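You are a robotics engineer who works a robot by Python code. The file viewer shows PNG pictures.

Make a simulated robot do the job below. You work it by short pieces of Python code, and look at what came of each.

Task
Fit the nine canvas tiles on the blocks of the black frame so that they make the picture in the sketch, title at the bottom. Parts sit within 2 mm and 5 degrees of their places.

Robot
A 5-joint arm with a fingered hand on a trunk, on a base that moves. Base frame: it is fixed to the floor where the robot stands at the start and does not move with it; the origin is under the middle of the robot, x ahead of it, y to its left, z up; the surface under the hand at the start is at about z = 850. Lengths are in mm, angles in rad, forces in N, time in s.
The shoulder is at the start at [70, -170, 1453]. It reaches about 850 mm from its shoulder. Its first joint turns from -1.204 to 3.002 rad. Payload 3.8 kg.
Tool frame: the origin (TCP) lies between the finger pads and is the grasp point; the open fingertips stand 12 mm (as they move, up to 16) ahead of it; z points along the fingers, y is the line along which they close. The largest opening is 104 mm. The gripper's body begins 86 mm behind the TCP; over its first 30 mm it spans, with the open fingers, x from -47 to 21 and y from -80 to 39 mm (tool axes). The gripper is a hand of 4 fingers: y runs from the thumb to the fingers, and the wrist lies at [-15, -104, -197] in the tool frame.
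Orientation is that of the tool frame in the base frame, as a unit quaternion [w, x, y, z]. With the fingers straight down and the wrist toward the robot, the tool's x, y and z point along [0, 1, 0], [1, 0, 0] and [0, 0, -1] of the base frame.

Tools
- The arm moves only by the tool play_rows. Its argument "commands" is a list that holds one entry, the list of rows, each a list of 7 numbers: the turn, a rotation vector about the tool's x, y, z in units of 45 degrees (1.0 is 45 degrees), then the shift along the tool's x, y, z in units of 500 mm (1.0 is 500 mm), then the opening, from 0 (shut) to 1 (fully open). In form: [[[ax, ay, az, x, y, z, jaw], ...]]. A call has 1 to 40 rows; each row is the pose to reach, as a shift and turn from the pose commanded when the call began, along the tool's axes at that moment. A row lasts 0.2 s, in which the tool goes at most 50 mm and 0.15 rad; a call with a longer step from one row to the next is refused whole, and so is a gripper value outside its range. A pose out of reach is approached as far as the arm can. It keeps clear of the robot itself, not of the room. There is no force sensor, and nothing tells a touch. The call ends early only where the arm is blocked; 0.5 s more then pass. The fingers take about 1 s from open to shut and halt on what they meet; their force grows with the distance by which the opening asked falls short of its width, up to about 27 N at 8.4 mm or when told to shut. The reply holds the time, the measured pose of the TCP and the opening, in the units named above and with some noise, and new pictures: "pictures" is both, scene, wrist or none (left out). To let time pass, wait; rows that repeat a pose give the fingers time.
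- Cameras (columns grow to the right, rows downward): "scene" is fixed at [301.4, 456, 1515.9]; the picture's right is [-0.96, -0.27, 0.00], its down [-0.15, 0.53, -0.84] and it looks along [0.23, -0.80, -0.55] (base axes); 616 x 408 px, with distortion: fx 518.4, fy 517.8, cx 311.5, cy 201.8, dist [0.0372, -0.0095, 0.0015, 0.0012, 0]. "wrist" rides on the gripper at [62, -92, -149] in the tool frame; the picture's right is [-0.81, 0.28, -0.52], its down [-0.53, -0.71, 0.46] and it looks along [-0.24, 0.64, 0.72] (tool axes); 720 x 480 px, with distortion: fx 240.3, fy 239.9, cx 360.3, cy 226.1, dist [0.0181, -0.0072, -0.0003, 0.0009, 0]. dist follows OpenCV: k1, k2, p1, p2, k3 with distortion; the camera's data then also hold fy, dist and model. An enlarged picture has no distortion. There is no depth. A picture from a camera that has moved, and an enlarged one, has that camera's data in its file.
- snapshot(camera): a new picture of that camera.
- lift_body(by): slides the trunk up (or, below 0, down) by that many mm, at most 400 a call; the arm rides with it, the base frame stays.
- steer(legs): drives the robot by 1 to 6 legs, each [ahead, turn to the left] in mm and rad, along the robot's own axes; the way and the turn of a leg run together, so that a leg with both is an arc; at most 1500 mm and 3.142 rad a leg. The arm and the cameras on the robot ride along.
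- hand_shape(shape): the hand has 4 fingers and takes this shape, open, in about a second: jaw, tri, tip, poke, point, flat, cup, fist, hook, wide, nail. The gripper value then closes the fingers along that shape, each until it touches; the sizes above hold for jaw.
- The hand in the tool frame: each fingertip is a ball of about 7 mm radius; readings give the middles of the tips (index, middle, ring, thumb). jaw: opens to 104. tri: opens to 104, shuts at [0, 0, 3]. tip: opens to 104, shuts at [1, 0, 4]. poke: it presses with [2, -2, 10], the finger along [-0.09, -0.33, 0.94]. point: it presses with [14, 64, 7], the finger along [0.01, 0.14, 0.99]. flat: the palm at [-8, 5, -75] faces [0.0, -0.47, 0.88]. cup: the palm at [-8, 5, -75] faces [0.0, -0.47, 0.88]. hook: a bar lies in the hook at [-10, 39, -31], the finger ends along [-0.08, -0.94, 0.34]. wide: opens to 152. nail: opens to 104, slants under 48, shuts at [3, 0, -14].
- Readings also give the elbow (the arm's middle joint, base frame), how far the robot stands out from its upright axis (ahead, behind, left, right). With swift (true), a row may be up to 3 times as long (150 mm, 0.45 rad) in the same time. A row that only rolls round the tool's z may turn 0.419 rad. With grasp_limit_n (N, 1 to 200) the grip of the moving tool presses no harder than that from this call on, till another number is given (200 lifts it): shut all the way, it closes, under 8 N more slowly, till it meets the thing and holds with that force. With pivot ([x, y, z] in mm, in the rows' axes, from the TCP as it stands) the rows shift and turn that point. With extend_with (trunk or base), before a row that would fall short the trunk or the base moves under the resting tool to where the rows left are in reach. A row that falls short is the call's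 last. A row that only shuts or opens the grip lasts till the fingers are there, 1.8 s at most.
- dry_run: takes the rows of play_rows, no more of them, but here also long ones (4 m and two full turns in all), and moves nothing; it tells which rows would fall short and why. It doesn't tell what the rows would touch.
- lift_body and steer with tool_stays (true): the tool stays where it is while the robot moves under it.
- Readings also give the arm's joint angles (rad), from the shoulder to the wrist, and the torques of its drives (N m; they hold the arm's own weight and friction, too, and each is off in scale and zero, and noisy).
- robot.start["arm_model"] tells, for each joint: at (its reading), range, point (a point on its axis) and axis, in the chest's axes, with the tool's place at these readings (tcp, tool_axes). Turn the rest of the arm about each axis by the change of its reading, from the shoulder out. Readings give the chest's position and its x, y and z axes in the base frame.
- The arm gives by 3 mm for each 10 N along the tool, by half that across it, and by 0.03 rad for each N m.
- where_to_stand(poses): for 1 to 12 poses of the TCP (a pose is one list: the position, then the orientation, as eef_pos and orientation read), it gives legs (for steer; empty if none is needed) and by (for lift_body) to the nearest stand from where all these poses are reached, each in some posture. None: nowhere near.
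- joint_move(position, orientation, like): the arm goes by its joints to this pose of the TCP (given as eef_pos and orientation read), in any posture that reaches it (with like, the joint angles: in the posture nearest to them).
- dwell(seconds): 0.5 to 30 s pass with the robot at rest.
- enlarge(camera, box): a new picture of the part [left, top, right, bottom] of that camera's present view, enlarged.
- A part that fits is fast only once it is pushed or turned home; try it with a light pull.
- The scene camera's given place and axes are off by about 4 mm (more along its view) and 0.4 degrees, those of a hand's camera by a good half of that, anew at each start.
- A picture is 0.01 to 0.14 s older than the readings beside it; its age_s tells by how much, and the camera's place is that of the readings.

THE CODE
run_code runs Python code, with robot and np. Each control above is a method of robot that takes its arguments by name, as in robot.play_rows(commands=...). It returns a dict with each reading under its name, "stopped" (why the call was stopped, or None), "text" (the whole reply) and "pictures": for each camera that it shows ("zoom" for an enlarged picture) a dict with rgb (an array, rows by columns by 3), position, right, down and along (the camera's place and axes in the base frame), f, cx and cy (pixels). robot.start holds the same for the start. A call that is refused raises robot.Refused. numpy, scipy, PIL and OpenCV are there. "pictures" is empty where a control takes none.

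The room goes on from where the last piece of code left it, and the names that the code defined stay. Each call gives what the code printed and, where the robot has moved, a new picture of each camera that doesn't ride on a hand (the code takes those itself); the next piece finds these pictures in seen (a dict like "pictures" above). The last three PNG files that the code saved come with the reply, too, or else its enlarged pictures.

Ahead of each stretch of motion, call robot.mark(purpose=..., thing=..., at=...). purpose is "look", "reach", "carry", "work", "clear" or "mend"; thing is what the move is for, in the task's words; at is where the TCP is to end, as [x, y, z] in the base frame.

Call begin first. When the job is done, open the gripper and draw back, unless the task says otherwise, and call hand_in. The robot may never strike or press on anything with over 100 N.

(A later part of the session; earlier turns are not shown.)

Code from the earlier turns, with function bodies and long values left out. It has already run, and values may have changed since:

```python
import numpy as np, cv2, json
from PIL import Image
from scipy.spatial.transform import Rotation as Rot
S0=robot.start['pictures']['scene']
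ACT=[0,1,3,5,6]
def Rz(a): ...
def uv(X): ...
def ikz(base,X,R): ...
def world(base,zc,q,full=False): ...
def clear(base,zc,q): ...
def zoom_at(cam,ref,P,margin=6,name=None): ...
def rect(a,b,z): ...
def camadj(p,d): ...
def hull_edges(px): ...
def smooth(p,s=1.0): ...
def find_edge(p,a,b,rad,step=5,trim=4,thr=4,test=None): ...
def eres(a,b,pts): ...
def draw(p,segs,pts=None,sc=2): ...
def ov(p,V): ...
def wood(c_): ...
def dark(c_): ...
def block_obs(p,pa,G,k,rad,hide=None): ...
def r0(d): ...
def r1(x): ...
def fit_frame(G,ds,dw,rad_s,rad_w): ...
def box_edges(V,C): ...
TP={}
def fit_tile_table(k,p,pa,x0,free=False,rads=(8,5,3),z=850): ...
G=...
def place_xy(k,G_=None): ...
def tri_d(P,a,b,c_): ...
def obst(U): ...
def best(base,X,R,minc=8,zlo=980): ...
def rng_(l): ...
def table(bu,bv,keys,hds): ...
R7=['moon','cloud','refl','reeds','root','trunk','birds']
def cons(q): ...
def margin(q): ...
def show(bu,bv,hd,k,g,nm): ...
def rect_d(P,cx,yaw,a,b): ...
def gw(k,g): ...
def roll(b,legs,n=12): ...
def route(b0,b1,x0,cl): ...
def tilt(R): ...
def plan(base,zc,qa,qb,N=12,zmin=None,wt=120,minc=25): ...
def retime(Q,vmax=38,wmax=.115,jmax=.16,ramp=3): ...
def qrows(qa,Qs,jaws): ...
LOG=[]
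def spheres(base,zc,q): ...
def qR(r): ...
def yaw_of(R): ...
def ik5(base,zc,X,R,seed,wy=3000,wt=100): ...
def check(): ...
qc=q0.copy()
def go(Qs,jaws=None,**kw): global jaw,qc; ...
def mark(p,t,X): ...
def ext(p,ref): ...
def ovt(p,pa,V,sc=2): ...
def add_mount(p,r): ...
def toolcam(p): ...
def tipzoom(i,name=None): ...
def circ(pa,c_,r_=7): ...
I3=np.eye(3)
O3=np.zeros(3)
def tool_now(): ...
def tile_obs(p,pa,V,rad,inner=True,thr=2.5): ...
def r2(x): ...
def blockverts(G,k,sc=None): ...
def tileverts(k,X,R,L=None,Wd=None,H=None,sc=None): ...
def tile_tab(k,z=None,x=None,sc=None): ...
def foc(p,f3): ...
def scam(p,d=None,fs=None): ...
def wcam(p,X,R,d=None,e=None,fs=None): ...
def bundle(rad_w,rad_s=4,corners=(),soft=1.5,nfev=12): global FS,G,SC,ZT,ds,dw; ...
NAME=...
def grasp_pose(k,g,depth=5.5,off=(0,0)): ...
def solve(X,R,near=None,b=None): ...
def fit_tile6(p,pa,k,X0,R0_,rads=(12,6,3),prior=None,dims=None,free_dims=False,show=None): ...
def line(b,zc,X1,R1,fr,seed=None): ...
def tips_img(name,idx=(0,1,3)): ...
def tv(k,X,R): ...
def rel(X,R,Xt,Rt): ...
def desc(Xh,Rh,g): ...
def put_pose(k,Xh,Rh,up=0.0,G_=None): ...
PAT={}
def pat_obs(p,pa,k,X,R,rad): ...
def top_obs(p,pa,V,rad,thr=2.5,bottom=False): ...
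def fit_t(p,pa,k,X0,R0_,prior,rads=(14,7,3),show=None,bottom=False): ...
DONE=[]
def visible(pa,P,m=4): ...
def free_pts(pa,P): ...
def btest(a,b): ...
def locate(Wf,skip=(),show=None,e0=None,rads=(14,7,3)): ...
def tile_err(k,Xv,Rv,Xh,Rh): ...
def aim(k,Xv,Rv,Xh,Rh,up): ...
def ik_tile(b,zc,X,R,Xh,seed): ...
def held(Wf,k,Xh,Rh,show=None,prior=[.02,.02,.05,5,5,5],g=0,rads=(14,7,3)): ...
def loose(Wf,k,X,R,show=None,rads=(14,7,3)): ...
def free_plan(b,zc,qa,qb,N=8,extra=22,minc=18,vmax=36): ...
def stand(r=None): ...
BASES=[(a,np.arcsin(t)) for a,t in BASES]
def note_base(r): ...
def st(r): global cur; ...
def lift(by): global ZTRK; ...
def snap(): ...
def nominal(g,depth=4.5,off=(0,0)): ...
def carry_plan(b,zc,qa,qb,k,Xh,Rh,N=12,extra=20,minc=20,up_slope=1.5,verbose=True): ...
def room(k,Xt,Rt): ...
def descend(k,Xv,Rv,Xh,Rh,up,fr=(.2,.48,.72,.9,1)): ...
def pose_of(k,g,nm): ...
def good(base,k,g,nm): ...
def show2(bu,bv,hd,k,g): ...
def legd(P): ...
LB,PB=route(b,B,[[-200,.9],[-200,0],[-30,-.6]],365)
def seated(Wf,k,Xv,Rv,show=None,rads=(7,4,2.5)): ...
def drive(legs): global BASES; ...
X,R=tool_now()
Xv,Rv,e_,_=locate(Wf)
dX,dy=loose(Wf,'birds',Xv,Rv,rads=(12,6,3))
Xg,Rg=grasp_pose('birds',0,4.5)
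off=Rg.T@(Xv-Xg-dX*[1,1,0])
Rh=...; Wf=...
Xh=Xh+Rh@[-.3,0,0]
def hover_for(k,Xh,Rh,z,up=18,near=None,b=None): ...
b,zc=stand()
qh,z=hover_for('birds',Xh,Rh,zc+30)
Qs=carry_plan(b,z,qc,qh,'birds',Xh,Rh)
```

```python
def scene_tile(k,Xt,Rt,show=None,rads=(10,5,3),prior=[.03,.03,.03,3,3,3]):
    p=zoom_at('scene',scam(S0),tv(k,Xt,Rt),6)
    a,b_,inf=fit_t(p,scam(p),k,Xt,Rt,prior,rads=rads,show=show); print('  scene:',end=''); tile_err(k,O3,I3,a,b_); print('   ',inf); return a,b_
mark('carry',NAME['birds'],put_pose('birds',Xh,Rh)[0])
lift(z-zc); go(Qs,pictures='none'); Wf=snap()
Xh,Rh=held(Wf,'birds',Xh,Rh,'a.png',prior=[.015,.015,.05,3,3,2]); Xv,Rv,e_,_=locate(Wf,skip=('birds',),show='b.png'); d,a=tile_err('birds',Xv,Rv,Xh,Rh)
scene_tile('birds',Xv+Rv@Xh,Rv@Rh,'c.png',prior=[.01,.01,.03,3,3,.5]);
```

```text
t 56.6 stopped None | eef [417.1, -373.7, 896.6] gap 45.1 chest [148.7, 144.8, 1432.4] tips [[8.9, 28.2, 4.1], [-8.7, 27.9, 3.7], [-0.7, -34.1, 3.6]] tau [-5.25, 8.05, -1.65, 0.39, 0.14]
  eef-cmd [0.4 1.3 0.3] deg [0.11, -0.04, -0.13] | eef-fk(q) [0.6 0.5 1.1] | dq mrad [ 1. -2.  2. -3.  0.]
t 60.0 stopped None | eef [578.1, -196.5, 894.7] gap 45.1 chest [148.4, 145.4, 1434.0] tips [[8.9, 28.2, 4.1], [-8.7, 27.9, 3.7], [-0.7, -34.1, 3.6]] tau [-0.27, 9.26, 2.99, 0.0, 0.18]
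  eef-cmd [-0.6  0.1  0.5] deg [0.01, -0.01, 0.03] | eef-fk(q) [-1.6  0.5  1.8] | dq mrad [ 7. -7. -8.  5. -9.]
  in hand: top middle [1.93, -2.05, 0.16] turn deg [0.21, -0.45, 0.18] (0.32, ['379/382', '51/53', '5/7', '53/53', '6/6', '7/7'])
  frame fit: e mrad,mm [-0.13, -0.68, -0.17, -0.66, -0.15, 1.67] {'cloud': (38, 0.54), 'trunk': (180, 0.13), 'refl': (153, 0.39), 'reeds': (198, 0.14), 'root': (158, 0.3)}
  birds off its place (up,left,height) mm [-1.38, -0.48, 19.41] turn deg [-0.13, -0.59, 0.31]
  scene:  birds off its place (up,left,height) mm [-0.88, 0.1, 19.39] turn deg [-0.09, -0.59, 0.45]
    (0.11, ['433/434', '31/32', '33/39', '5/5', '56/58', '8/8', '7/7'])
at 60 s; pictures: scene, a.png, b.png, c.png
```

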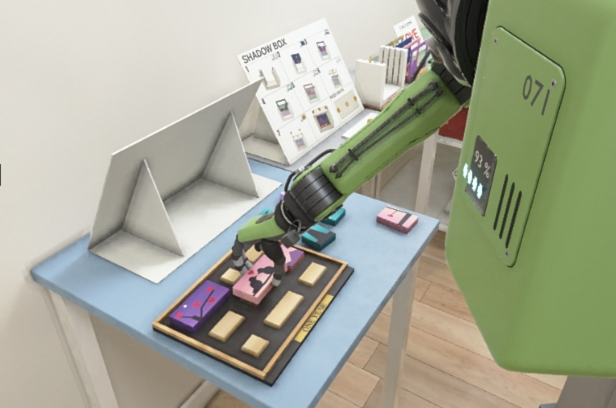

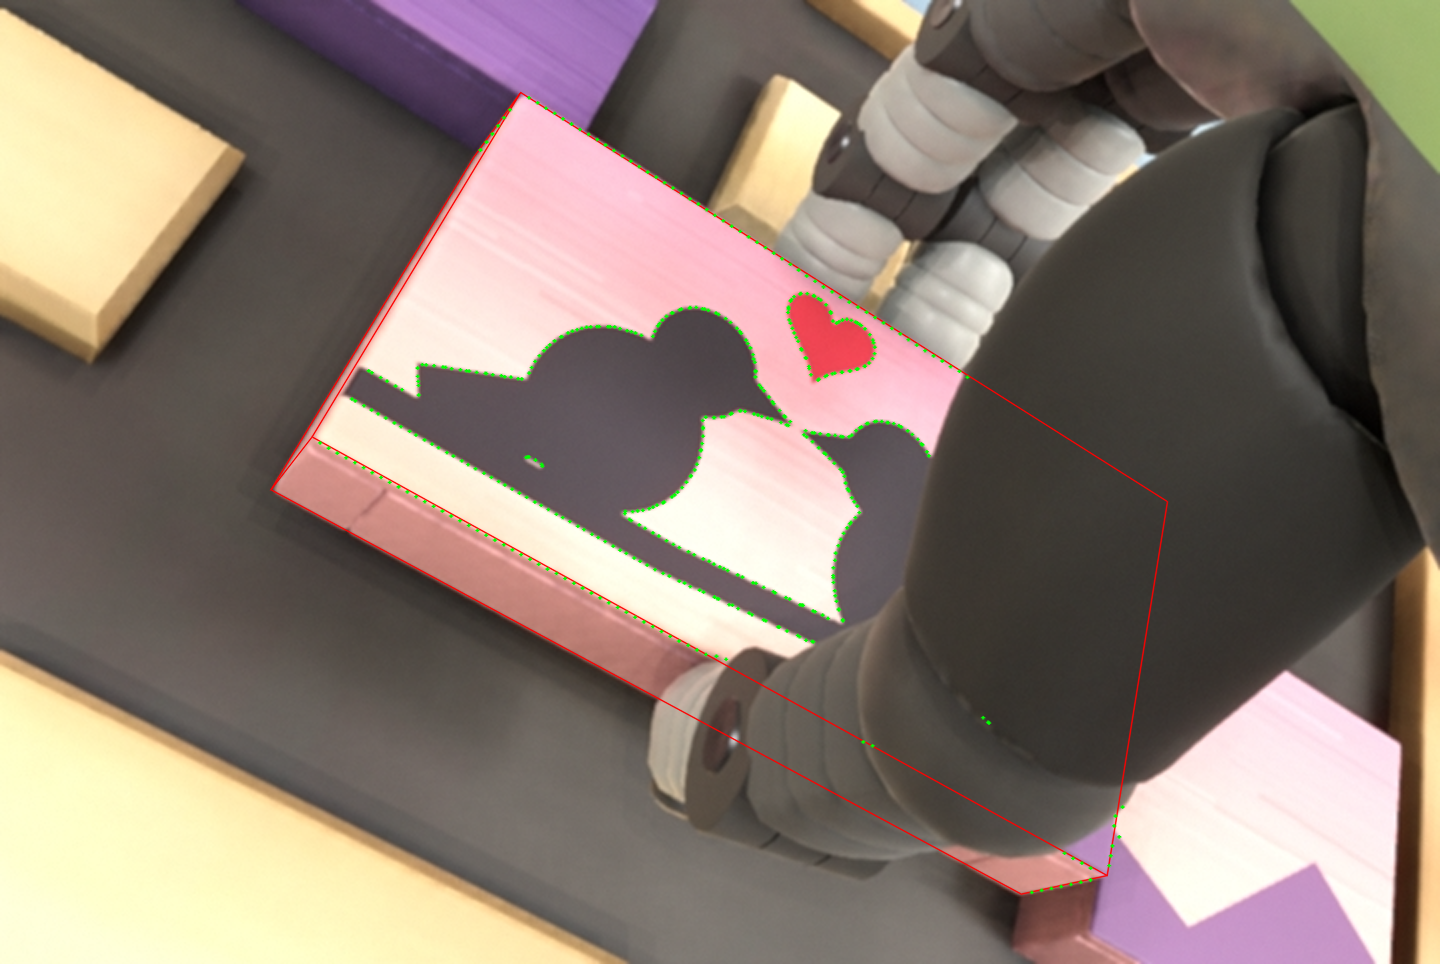

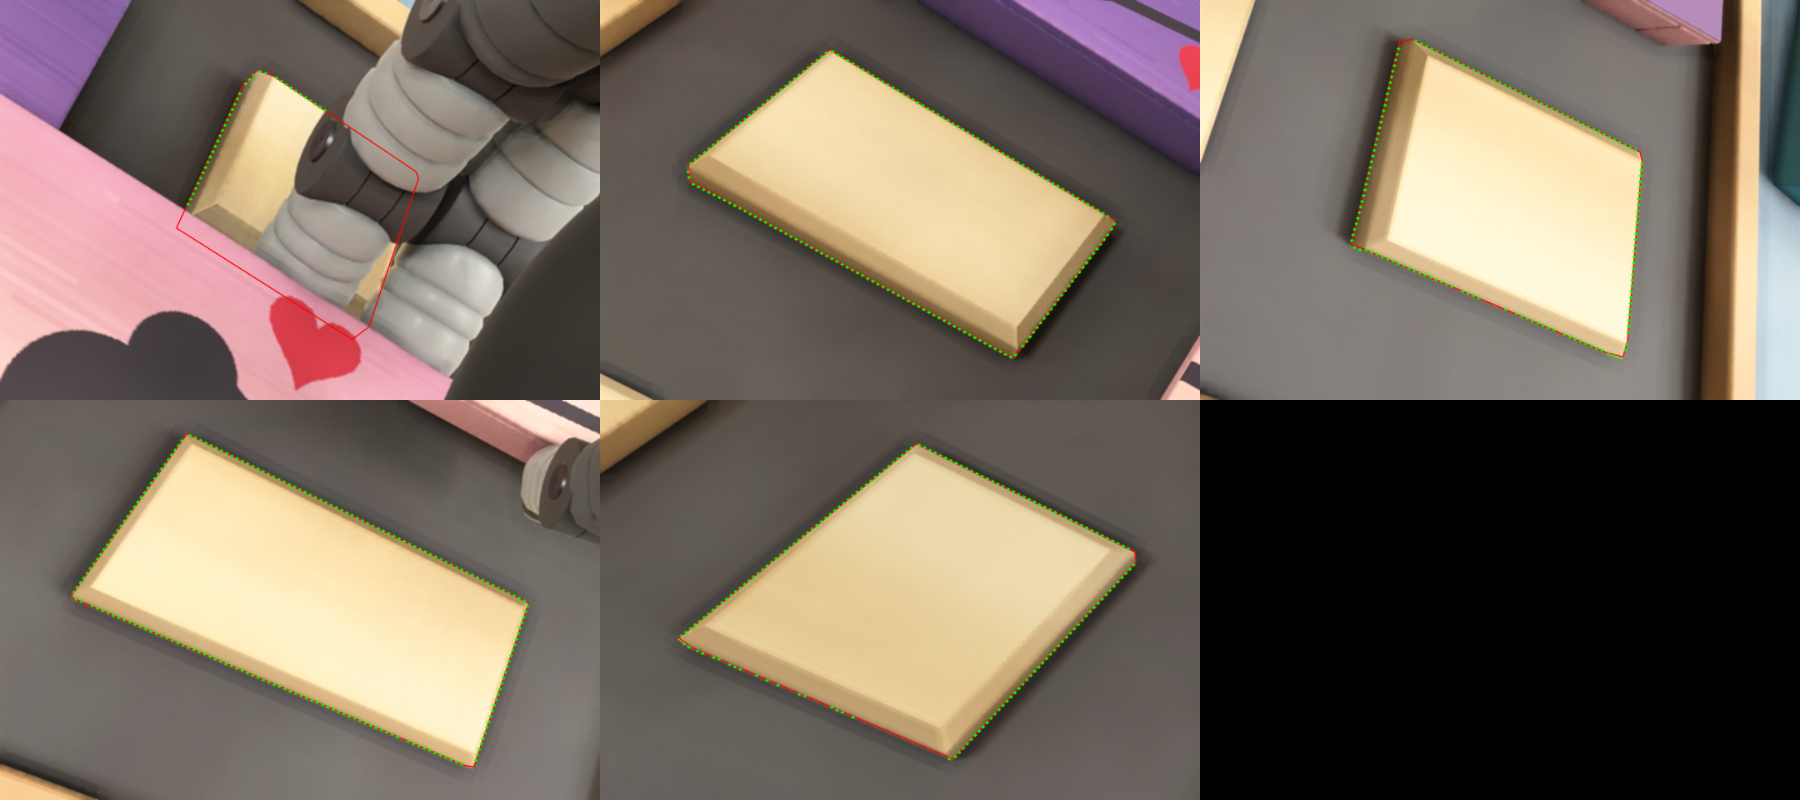

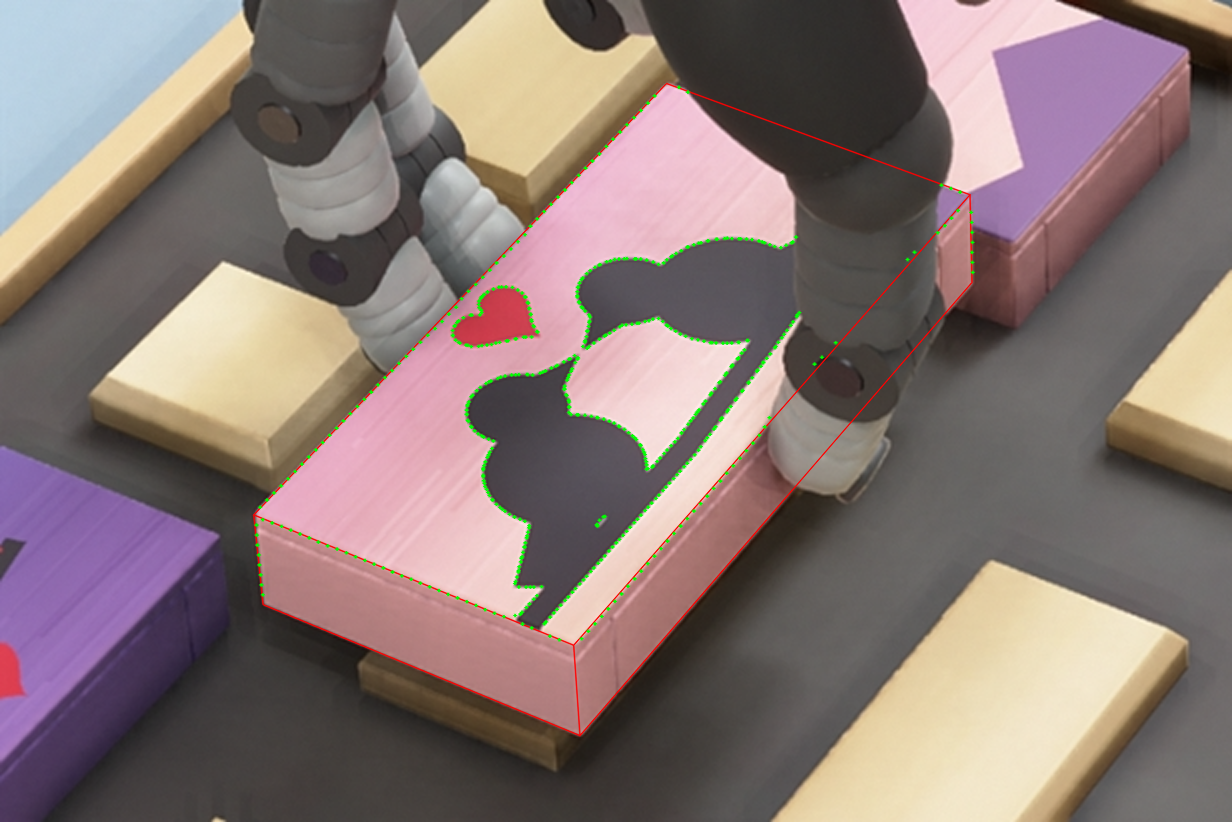

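```python
Xv2=Xv+Rz(np.radians(G[2]))@[.2,.25,0]
descend('birds',Xv2,Rv,Xh,Rh,0.2); Wf=snap()
Xh,Rh=held(Wf,'birds',Xh,Rh,prior=[.015,.015,.05,3,3,2]); Xv,Rv,e_,_=locate(Wf,skip=('birds',),e0=e_); d,a=tile_err('birds',Xv,Rv,Xh,Rh)
scene_tile('birds',Xv+Rv@Xh,Rv@Rh,'c.png',prior=[.01,.01,.03,3,3,.5]);
b,zc=stand()
Xg,Rg=grasp_pose('cloud',-90,4.5)
for q,z in ikz(b,Xg,Rg): print('cloud pick',np.round(q[ACT],2).tolist(),round(z,1),np.round(cons(q),1),clear(b,z,q))
for q,z in ikz(b,*pose_of('cloud',-90,'put')): print('cloud put',np.round(q[ACT],2).tolist(),round(z,1),np.round(cons(q),1),clear(b,z,q))
```

```text
tile tilt on the way down [0.8, 0.9, 1.0, 1.0, 1.1]
t 61.3 stopped None | eef [579.8, -196.0, 875.9] gap 45.1 chest [148.3, 145.4, 1434.0] tips [[8.6, 27.8, 4.2], [-8.7, 27.9, 3.7], [0.4, -33.6, 3.6]] tau [-0.93, 9.72, 2.72, 0.07, 0.16]
  eef-cmd [0.1 0.5 0.9] deg [0.01, -0.03, -0.14] | eef-fk(q) [-0.3  0.7  2.6] | dq mrad [ 6. -7. -7.  3. -5.]
  in hand: top middle [2.15, -1.73, 0.01] turn deg [0.66, 0.12, 0.7] (0.29, ['384/387', '52/54', '6/7', '48/53', '7/7', '7/7'])
  frame fit: e mrad,mm [-0.39, 0.35, -0.97, -0.85, -0.54, 2.47] {'cloud': (54, 0.33), 'trunk': (182, 0.24), 'refl': (125, 0.39), 'reeds': (181, 0.25), 'root': (161, 0.24)}
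  birds off its place (up,left,height) mm [-0.24, 0.1, 1.14] turn deg [0.51, -0.52, -0.77]
  scene:  birds off its place (up,left,height) mm [0.36, 0.52, 1.18] turn deg [0.8, -0.47, -0.6]
    (0.1, ['433/433', '32/32', '34/38', '2/3', '55/58', '7/7', '7/7'])
cloud pick [2.18, 1.34, 0.51, -1.97, -1.2] 868.6 [  2.8   1.4   0.5 186.9] -28.214622360134385
cloud pick [-0.92, 1.42, 0.59, 0.88, 1.56] 1245.1 [  2.9   1.5   0.5 145.2] 22.40788267364951
cloud put [0.05, 0.57, 1.25, -1.63, 2.04] 1447.7 [  0.9   0.7   0.1 117.8] 33.97676601910928
at 61 s; pictures: scene, c.png
```

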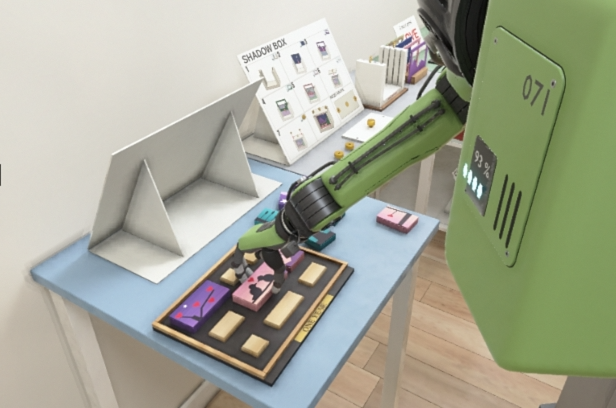

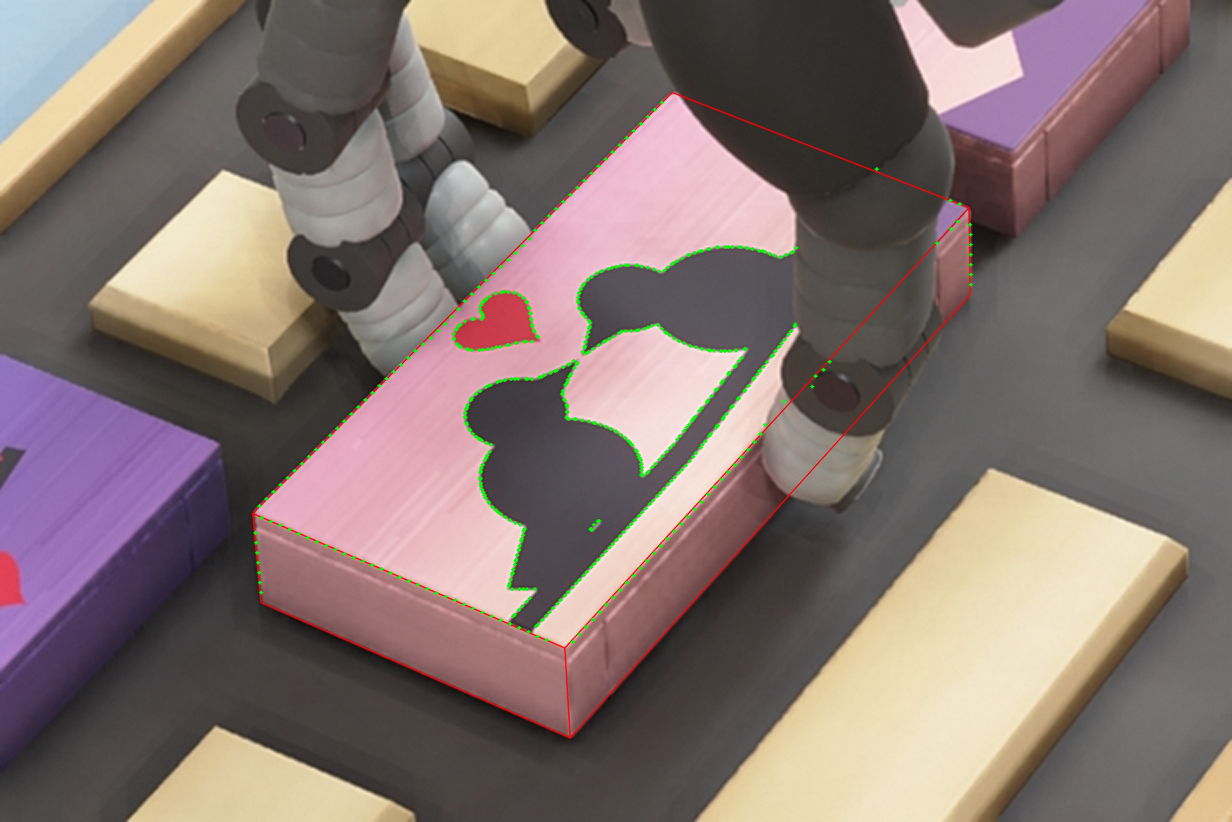

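```python
def release(k,gaps,rise=(4,12,22,30),shift=0.0):
    """open to gaps[0], then rise while opening to the later gaps; shift along the closing line while rising"""
    b,zc=stand(); Xc,Rc=world(b,zc,qc); y_=Rc[:,1]*[1,1,0]; Qs=[qc]; q=qc
    for dz in rise: q=ik5(b,zc,Xc+[0,0,dz]+y_*shift,Rc,q); Qs.append(q)
    print('  tilt rising',[round(float(tilt(world(b,zc,q)[1])),1) for q in Qs],'margin',round(min(margin(q) for q in Qs),2))
    mark('clear',NAME[k],world(b,zc,q)[0]); DONE.append(k)
    return go(Qs,[g_/104 for g_ in gaps],pictures='none')
def scene_seat(k,show=None): return scene_tile(k,place_xy(k),Rz(np.radians(G[2])),show,rads=(7,4,2.5),prior=[.03,.03,.03,2,2,1.5])
release('birds',[60,60,64,64,64]); Wf=snap()
Xv,Rv,e_,_=locate(Wf,e0=e_); seated(Wf,'birds',Xv,Rv,'a.png')
for k in DONE: scene_seat(k,'c.png' if k=='birds' else None)
b,zc=stand(); Xg,Rg=grasp_pose('cloud',-90,4.2); qg,zg=solve(Xg,Rg)
Qs=free_plan(b,zc,qc,qg,minc=30); print([round(clear(b,z,qg)) for z in np.linspace(zc,zg,8)])
```

```text
tilt rising [1.2, 1.2, 1.0, 0.8, 0.5] margin 0.36
t 63.6 stopped None | eef [580.2, -196.4, 906.0] gap 63.2 chest [148.4, 145.4, 1434.0] tips [[9.1, 39.1, 3.9], [-8.2, 38.8, 4.1], [0.5, -39.5, 3.1]] tau [-1.11, 9.47, 2.51, 0.04, 0.12]
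  eef-cmd [0.5 0.1 1. ] deg [-0.07, 0.01, -0.23] | eef-fk(q) [-0.1  0.3  2.9] | dq mrad [ 11. -14.  -6.  -5. -15.]
  frame fit: e mrad,mm [0.14, -0.98, -1.39, -1.04, 0.13, 1.25] {'cloud': (104, 0.37), 'trunk': (180, 0.17), 'refl': (158, 0.26), 'reeds': (201, 0.2), 'root': (181, 0.31)}
  birds off its place (up,left,height) mm [-0.09, 0.02, 0.0] turn deg [0.05, -0.13, -0.62]
    (0.21, ['416/420', '57/62', '1/5', '62/62', '6/6', '6/6'])
  scene:  branch off its place (up,left,height) mm [-0.0, 0.34, -0.35] turn deg [0.3, -0.36, 0.31]
    (0.14, ['561/561', '0/8', '59/62', '29/29', '62/62', '0/7', '3/7'])
  scene:  hill off its place (up,left,height) mm [-0.3, 1.46, 0.66] turn deg [0.22, -0.52, -0.51]
    (0.38, ['89/89', '11/24', '3/37', '44/44', '8/8', '9/9', '11/11'])
  scene:  birds off its place (up,left,height) mm [0.25, 0.5, 0.12] turn deg [-0.01, 0.0, -0.55]
    (0.11, ['440/442', '32/32', '41/48', '18/19', '58/58', '7/7', '7/7'])
  rows 13 max tilt 2.0 tips low [895.0, 897.0, 901.0, 906.0, 914.0, 924.0, 938.0, 955.0, 974.0, 995.0, 1018.0, 1034.0, 1042.0] min clr 55.0
[55, 65, 69, 70, 61, 52, 43, 23]
at 64 s; pictures: scene, a.png, c.png
```

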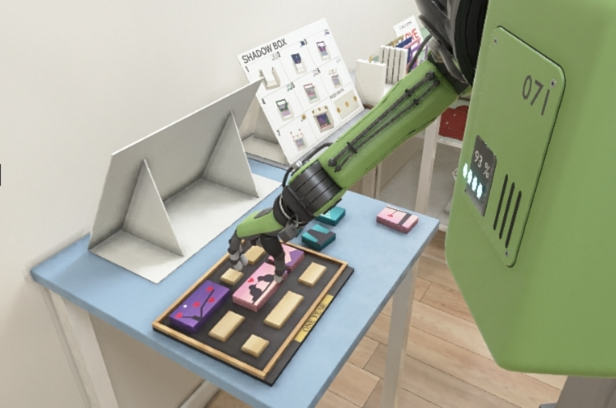

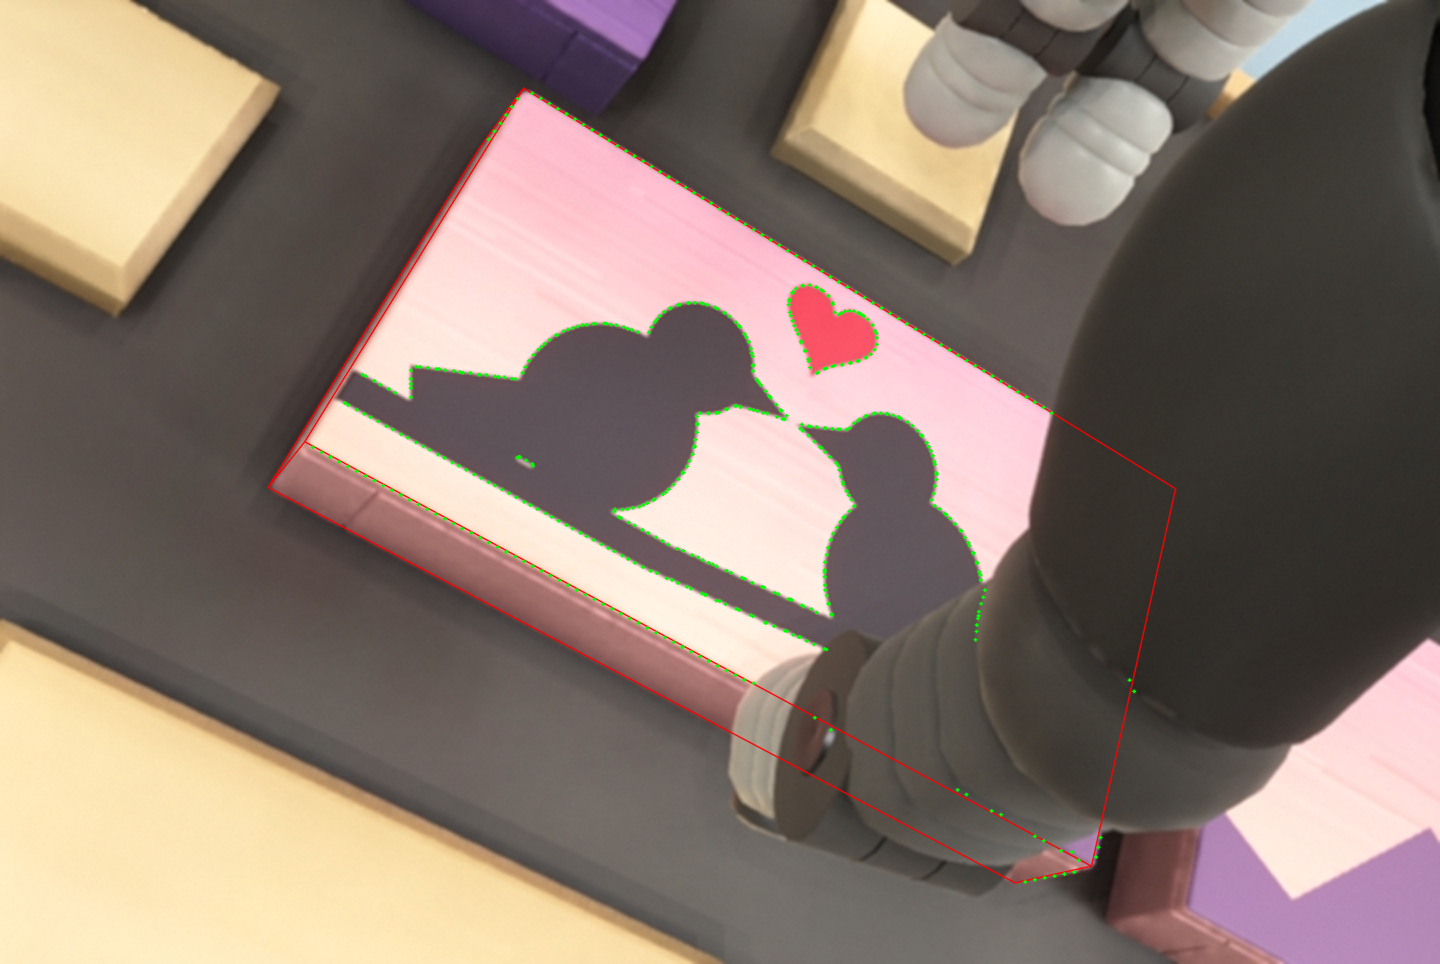

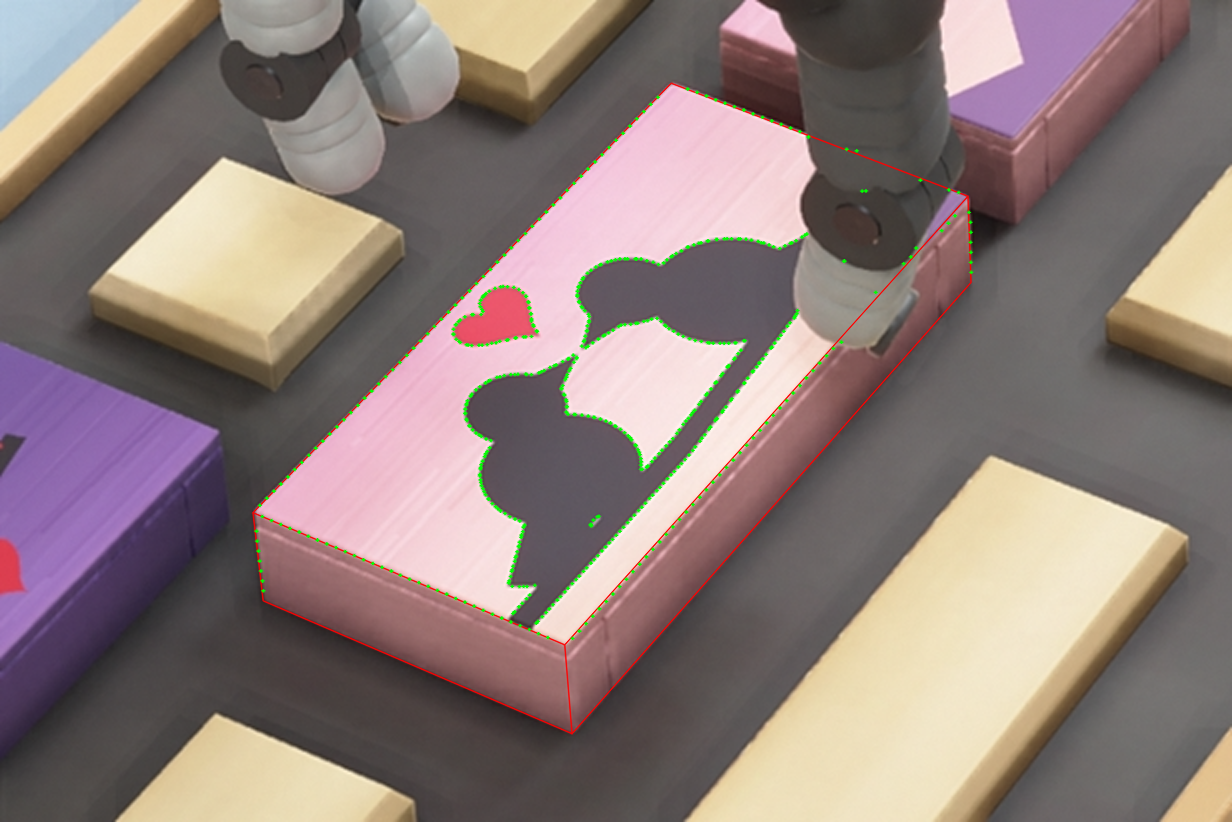

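```python
print([l['trunk travel left (down, up)'] for l in LOG[-8:]])
mark('reach',NAME['cloud'],Xg)
go(Qs,pictures='none'); Wf=snap(); X,R=tool_now(); print(cur['trunk travel left (down, up)'])
Image.fromarray(Wf['rgb']).resize((1440,960),Image.LANCZOS).save('b.png')
Xv,Rv,e_,_=locate(Wf); dX,dy=loose(Wf,'cloud',Xv,Rv,'a.png',rads=(12,6,3))
off=Rg.T@(Xv-Xg-dX*[1,1,0]); print('hand off the grasp',off,np.degrees(Rot.from_matrix(Rv@Rg.T).as_rotvec()).round(2).tolist(),X[2],Xv[2])
```

```text
[[-919.0, 21.0], [-921.0, 19.0], [-856.0, 84.0], [-856.0, 84.0], [-886.0, 54.0], [-886.0, 54.0], [-886.0, 54.0], [-886.0, 54.0]]
t 66.7 stopped None | eef [613.4, -487.8, 1055.4] gap 63.2 chest [148.7, 146.3, 1432.0] tips [[9.1, 39.1, 3.9], [-8.2, 38.8, 4.1], [0.5, -39.5, 3.1]] tau [-0.57, 13.13, -3.52, -0.1, 0.19]
  eef-cmd [-1.4 -0.7  2.6] deg [0.08, 0.1, -0.08] | eef-fk(q) [-0.9  0.2  2.1] | dq mrad [ 1. -1. -4.  3.  1.]
[-886.0, 54.0]
  frame fit: e mrad,mm [-0.11, -0.72, 0.35, -0.7, 1.43, -0.65] {'moon': (104, 0.07), 'cloud': (130, 0.12), 'trunk': (174, 0.47), 'refl': (127, 0.06)}
  cloud seen off by [-0.1, -0.04, -0.43] -0.26 (0.25, ['175/175', '46/46', '43/46', '30/42', '3/3', '4/4'])
hand off the grasp [   1.1   -1.4 -187.2] [0.04, -0.01, -0.1] 1054.3474353364172 1053.6975473526331
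at 67 s; pictures: scene, b.png, a.png
```

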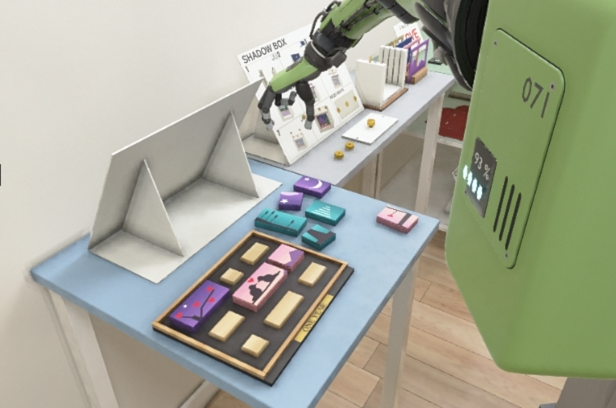

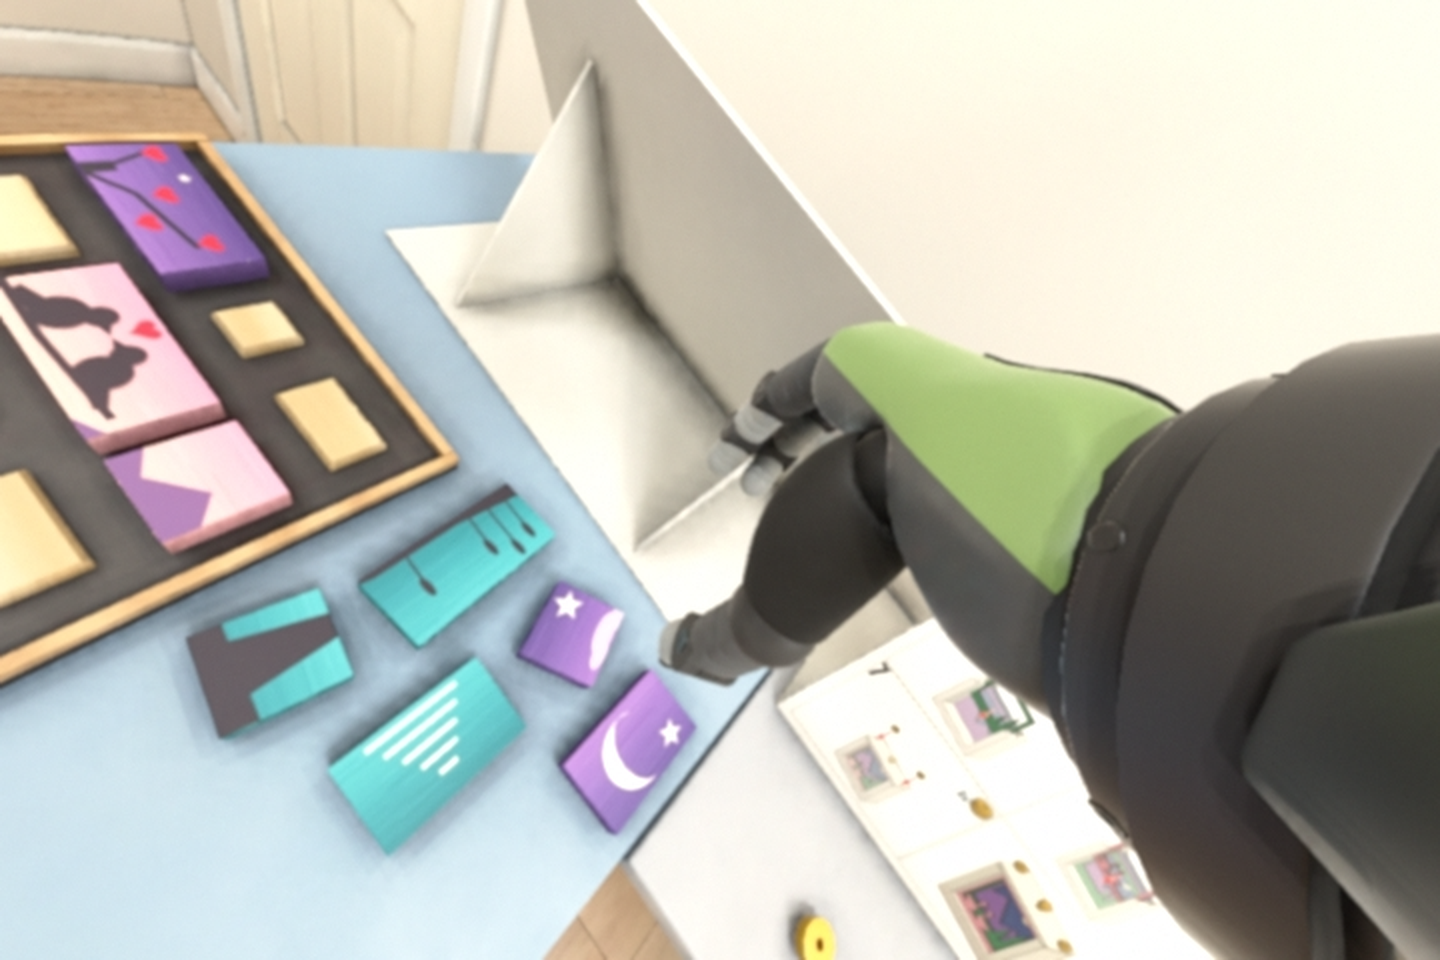

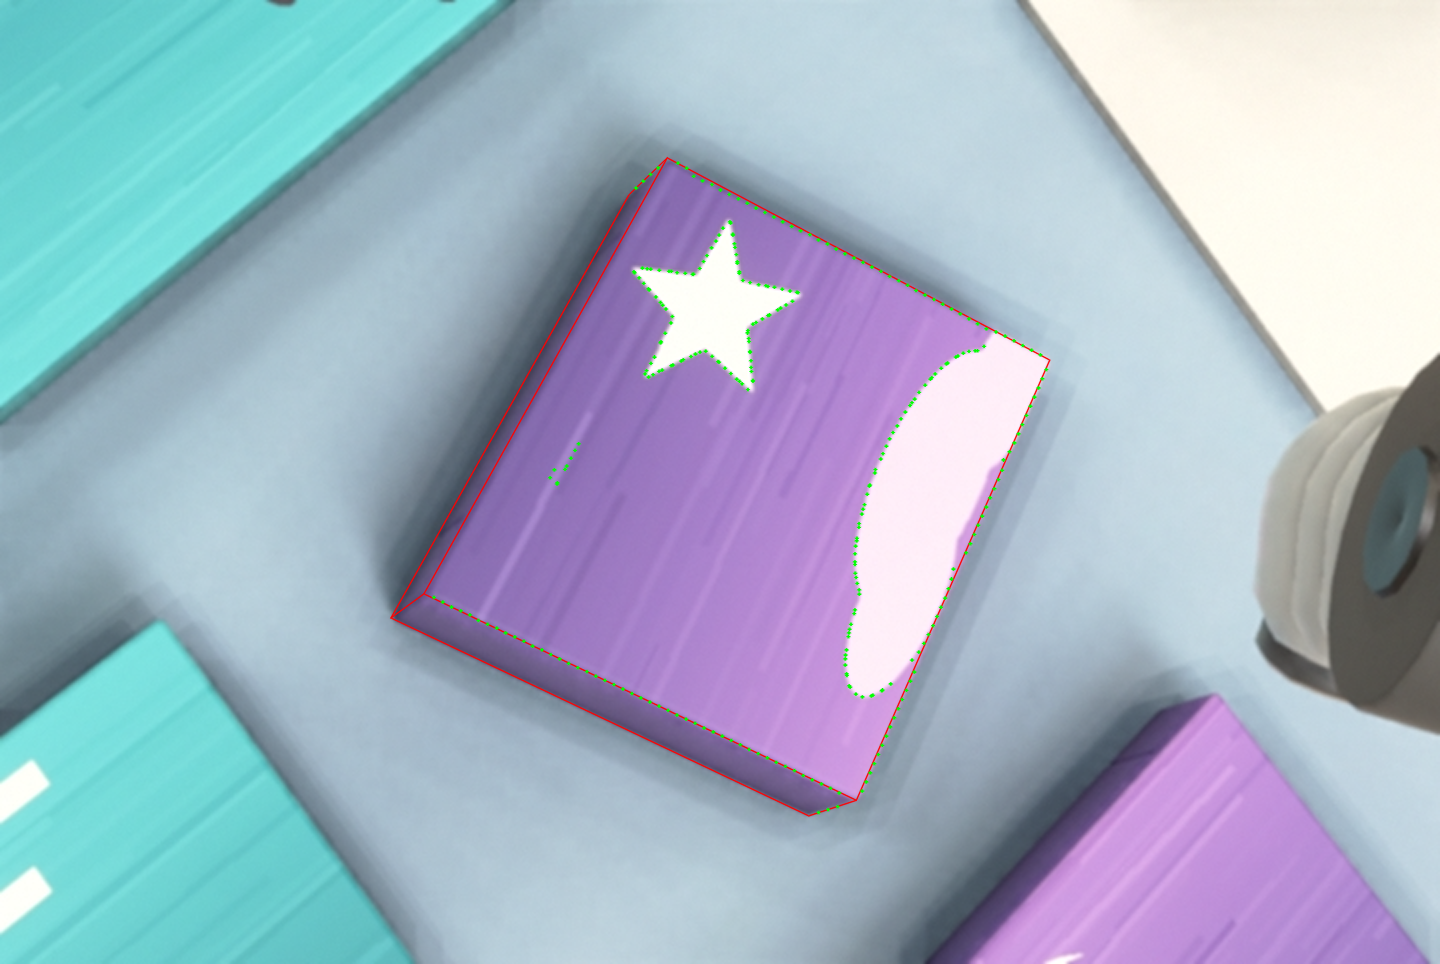

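```python
lift(Xg[2]-(Xv[2]+X[2])/2-.3)
go([qc],[0],grasp_limit_n=8,pictures='none'); Wf=snap()
Xh,Rh=held(Wf,'cloud',*nominal(-90,4.2,off=(off[0],0)),show='a.png',prior=[.008,.008,.05,4,3,2],rads=(20,12,6,3),g=-90)
b,zc=stand(); qh,z=hover_for('cloud',Xh,Rh,None); qh,z=hover_for('cloud',Xh,Rh,z+3)
print([round(clear(b,z_,qc)) for z_ in np.linspace(zc,z,8)])
Qs=carry_plan(b,z,qc,qh,'cloud',Xh,Rh,minc=35)
```

```text
t 69.4 stopped None | eef [614.3, -486.6, 868.1] gap 63.2 chest [147.9, 146.2, 1246.1] tips [[9.1, 39.1, 3.9], [-8.2, 38.8, 4.1], [0.5, -39.5, 3.1]] tau [0.4, 12.13, -3.2, -0.15, 0.11]
  eef-cmd [-0.5  0.4  3.1] deg [0.01, 0.01, -0.15] | eef-fk(q) [-0.6  0.9  3.6] | dq mrad [ 1. -1.  1. -4. -1.]
t 70.9 stopped None | eef [614.6, -487.5, 864.6] gap 46.0 chest [148.1, 145.9, 1246.0] tips [[8.8, 30.1, 4.1], [-8.5, 30.0, 3.9], [-0.5, -31.5, 3.7]] tau [-0.07, 12.31, -3.5, -0.07, 0.15]
  eef-cmd [-0.2 -0.6 -0.4] deg [0.01, 0.01, -0.15] | eef-fk(q) [0.7 0.  0.8] | dq mrad [ 1. -3.  1. -4. -1.]
  in hand: top middle [-0.89, -0.01, -0.9] turn deg [0.09, -0.11, 1.32] (0.33, ['107/107', '21/27', '36/36', '11/26', '9/9'])
  put: level at chest 1442.7; at chest 1442.7 tilt on seat 0.0, in hover 1.1; margins 0.38 0.32 [0.02, 0.59, 1.33, -1.69, 2.03]
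  put: level at chest 1442.7; at chest 1445.7 tilt on seat 0.2, in hover 0.9; margins 0.39 0.33 [0.02, 0.59, 1.32, -1.68, 2.03]
[21, 44, 53, 63, 72, 67, 60, 53]
  [ 725. -305. 1060.] tilt 1 yaw 9 low 1044 clr 50 room 178.9
  [ 732. -297. 1046.] tilt 2 yaw 6 low 1029 clr 47 room 165.2
  [ 742. -285. 1027.] tilt 5 yaw 1 low 1009 clr 47 room 143.5
  [ 750. -273. 1010.] tilt 7 yaw -5 low 992 clr 49 room 124.8
  [ 757. -261.  995.] tilt 9 yaw -10 low 976 clr 52 room 109.1
  [ 762. -248.  982.] tilt 10 yaw -16 low 962 clr 54 room 95.2
  [ 766. -235.  970.] tilt 12 yaw -22 low 949 clr 56 room 82.8
  [ 769. -222.  961.] tilt 13 yaw -29 low 939 clr 60 room 72.2
  [ 770. -208.  953.] tilt 14 yaw -35 low 931 clr 67 room 63.7
  [ 769. -194.  947.] tilt 15 yaw -41 low 924 clr 74 room 56.8
  [ 768. -181.  942.] tilt 15 yaw -47 low 918 clr 80 room 52.1
  [ 764. -167.  938.] tilt 15 yaw -54 low 914 clr 87 room 47.0
  [ 760. -152.  935.] tilt 14 yaw -60 low 911 clr 95 room 43.3
  [ 754. -137.  932.] tilt 14 yaw -66 low 908 clr 96 room 40.8
  [ 747. -121.  929.] tilt 13 yaw -73 low 906 clr 93 room 38.8
  [ 737. -105.  926.] tilt 11 yaw -79 low 904 clr 89 room 36.6
  [726. -88. 922.] tilt 9 yaw -85 low 901 clr 83 room 33.6
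  [712. -71. 916.] tilt 7 yaw -91 low 896 clr 76 room 28.8
  [695. -53. 906.] tilt 4 yaw -96 low 889 clr 65 room 21.1
  [682. -40. 898.] tilt 2 yaw -100 low 881 clr 55 room 13.8
  [675. -34. 893.] tilt 1 yaw -102 low 877 clr 50 room 9.6
at 71 s; pictures: scene, a.png
```

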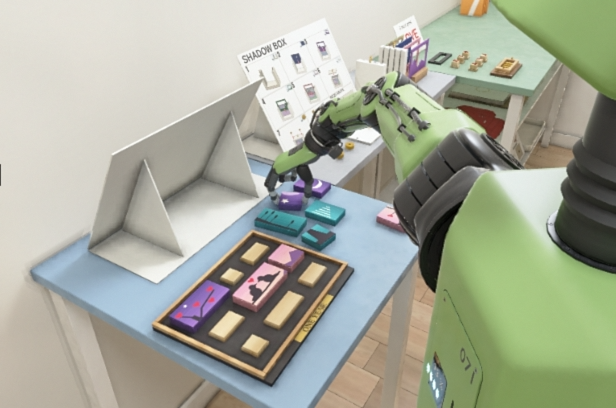

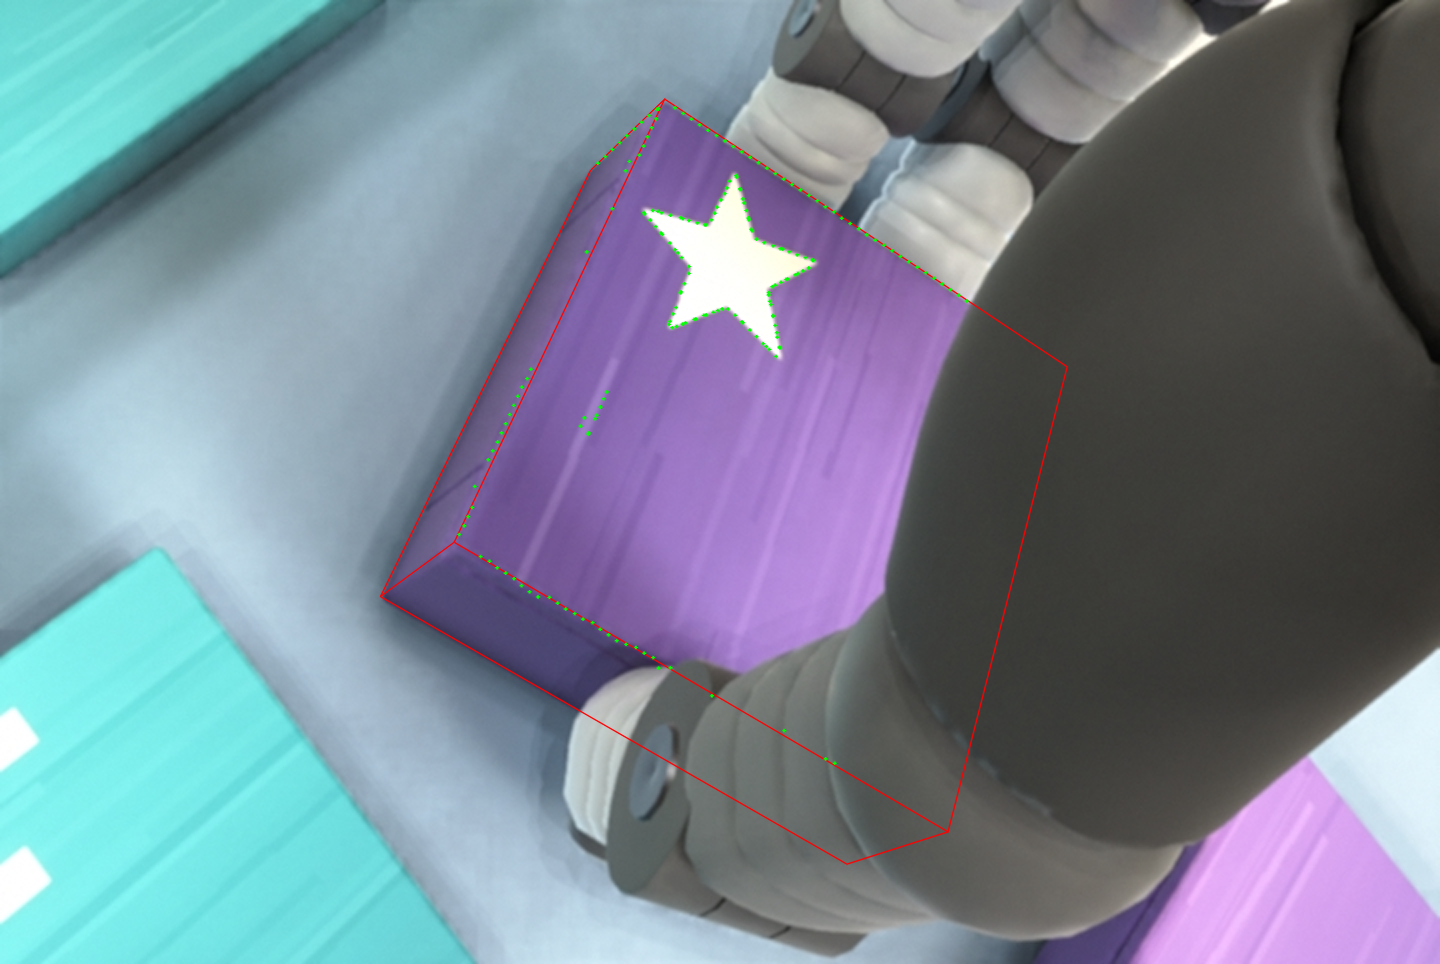

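```python
qh=hover_for('cloud',Xh,Rh,z,up=20)[0]; Qs=carry_plan(b,z,qc,qh,'cloud',Xh,Rh,minc=35,verbose=False)
mark('carry',NAME['cloud'],put_pose('cloud',Xh,Rh)[0])
lift(z-zc); go(Qs,pictures='none'); Wf=snap()
Xh,Rh=held(Wf,'cloud',Xh,Rh,'a.png',prior=[.012,.012,.05,3,3,1],g=-90); Xv,Rv,e_,_=locate(Wf,skip=('cloud',),show='b.png'); d,a=tile_err('cloud',Xv,Rv,Xh,Rh)
scene_tile('cloud',Xv+Rv@Xh,Rv@Rh,'c.png',prior=[.01,.01,.03,3,3,.5]);
```

```text
put: level at chest 1442.7; at chest 1445.7 tilt on seat 0.2, in hover 1.0; margins 0.39 0.32 [0.02, 0.59, 1.33, -1.69, 2.03]
t 73.8 stopped None | eef [614.9, -487.3, 1067.4] gap 44.6 chest [147.8, 146.3, 1446.1] tips [[9.0, 29.4, 4.2], [-9.4, 29.1, 3.7], [-0.5, -31.5, 3.7]] tau [0.08, 12.47, -3.84, 0.05, 0.19]
  eef-cmd [ 0.2 -0.4  0.2] deg [0.08, 0.1, -0.08] | eef-fk(q) [ 0.3 -0.3  0.5] | dq mrad [ 1. -1.  0. -1.  1.]
t 78.4 stopped None | eef [641.5, -210.1, 897.2] gap 44.7 chest [147.7, 146.0, 1446.6] tips [[9.0, 29.4, 4.2], [-9.4, 29.1, 3.7], [-0.5, -31.5, 3.7]] tau [6.08, 10.18, 3.71, -0.25, 0.11]
  eef-cmd [-0.6 -1.   2.2] deg [-0.07, -0.21, -0.07] | eef-fk(q) [-0.8 -0.7  2.2] | dq mrad [ 0.  0. -1.  0.  3.]
  in hand: top middle [-1.11, -0.39, -0.42] turn deg [0.65, 0.54, 0.91] (0.25, ['109/112', '18/26', '33/35', '40/40', '2/3', '9/9'])
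  frame fit: e mrad,mm [0.92, 1.33, -1.7, 0.77, -0.34, 0.95] {'moon': (11, 0.06), 'trunk': (77, 0.08), 'reeds': (79, 0.08)}
  cloud off its place (up,left,height) mm [0.61, -0.16, 21.58] turn deg [-0.4, -0.87, 0.22]
  scene:  cloud off its place (up,left,height) mm [1.45, 0.47, 21.69] turn deg [-1.19, -1.44, 0.52]
    (0.6, ['166/166', '20/22', '8/39', '40/40', '2/20', '3/4', '6/11'])
at 78 s; pictures: scene, a.png, b.png, c.png
```

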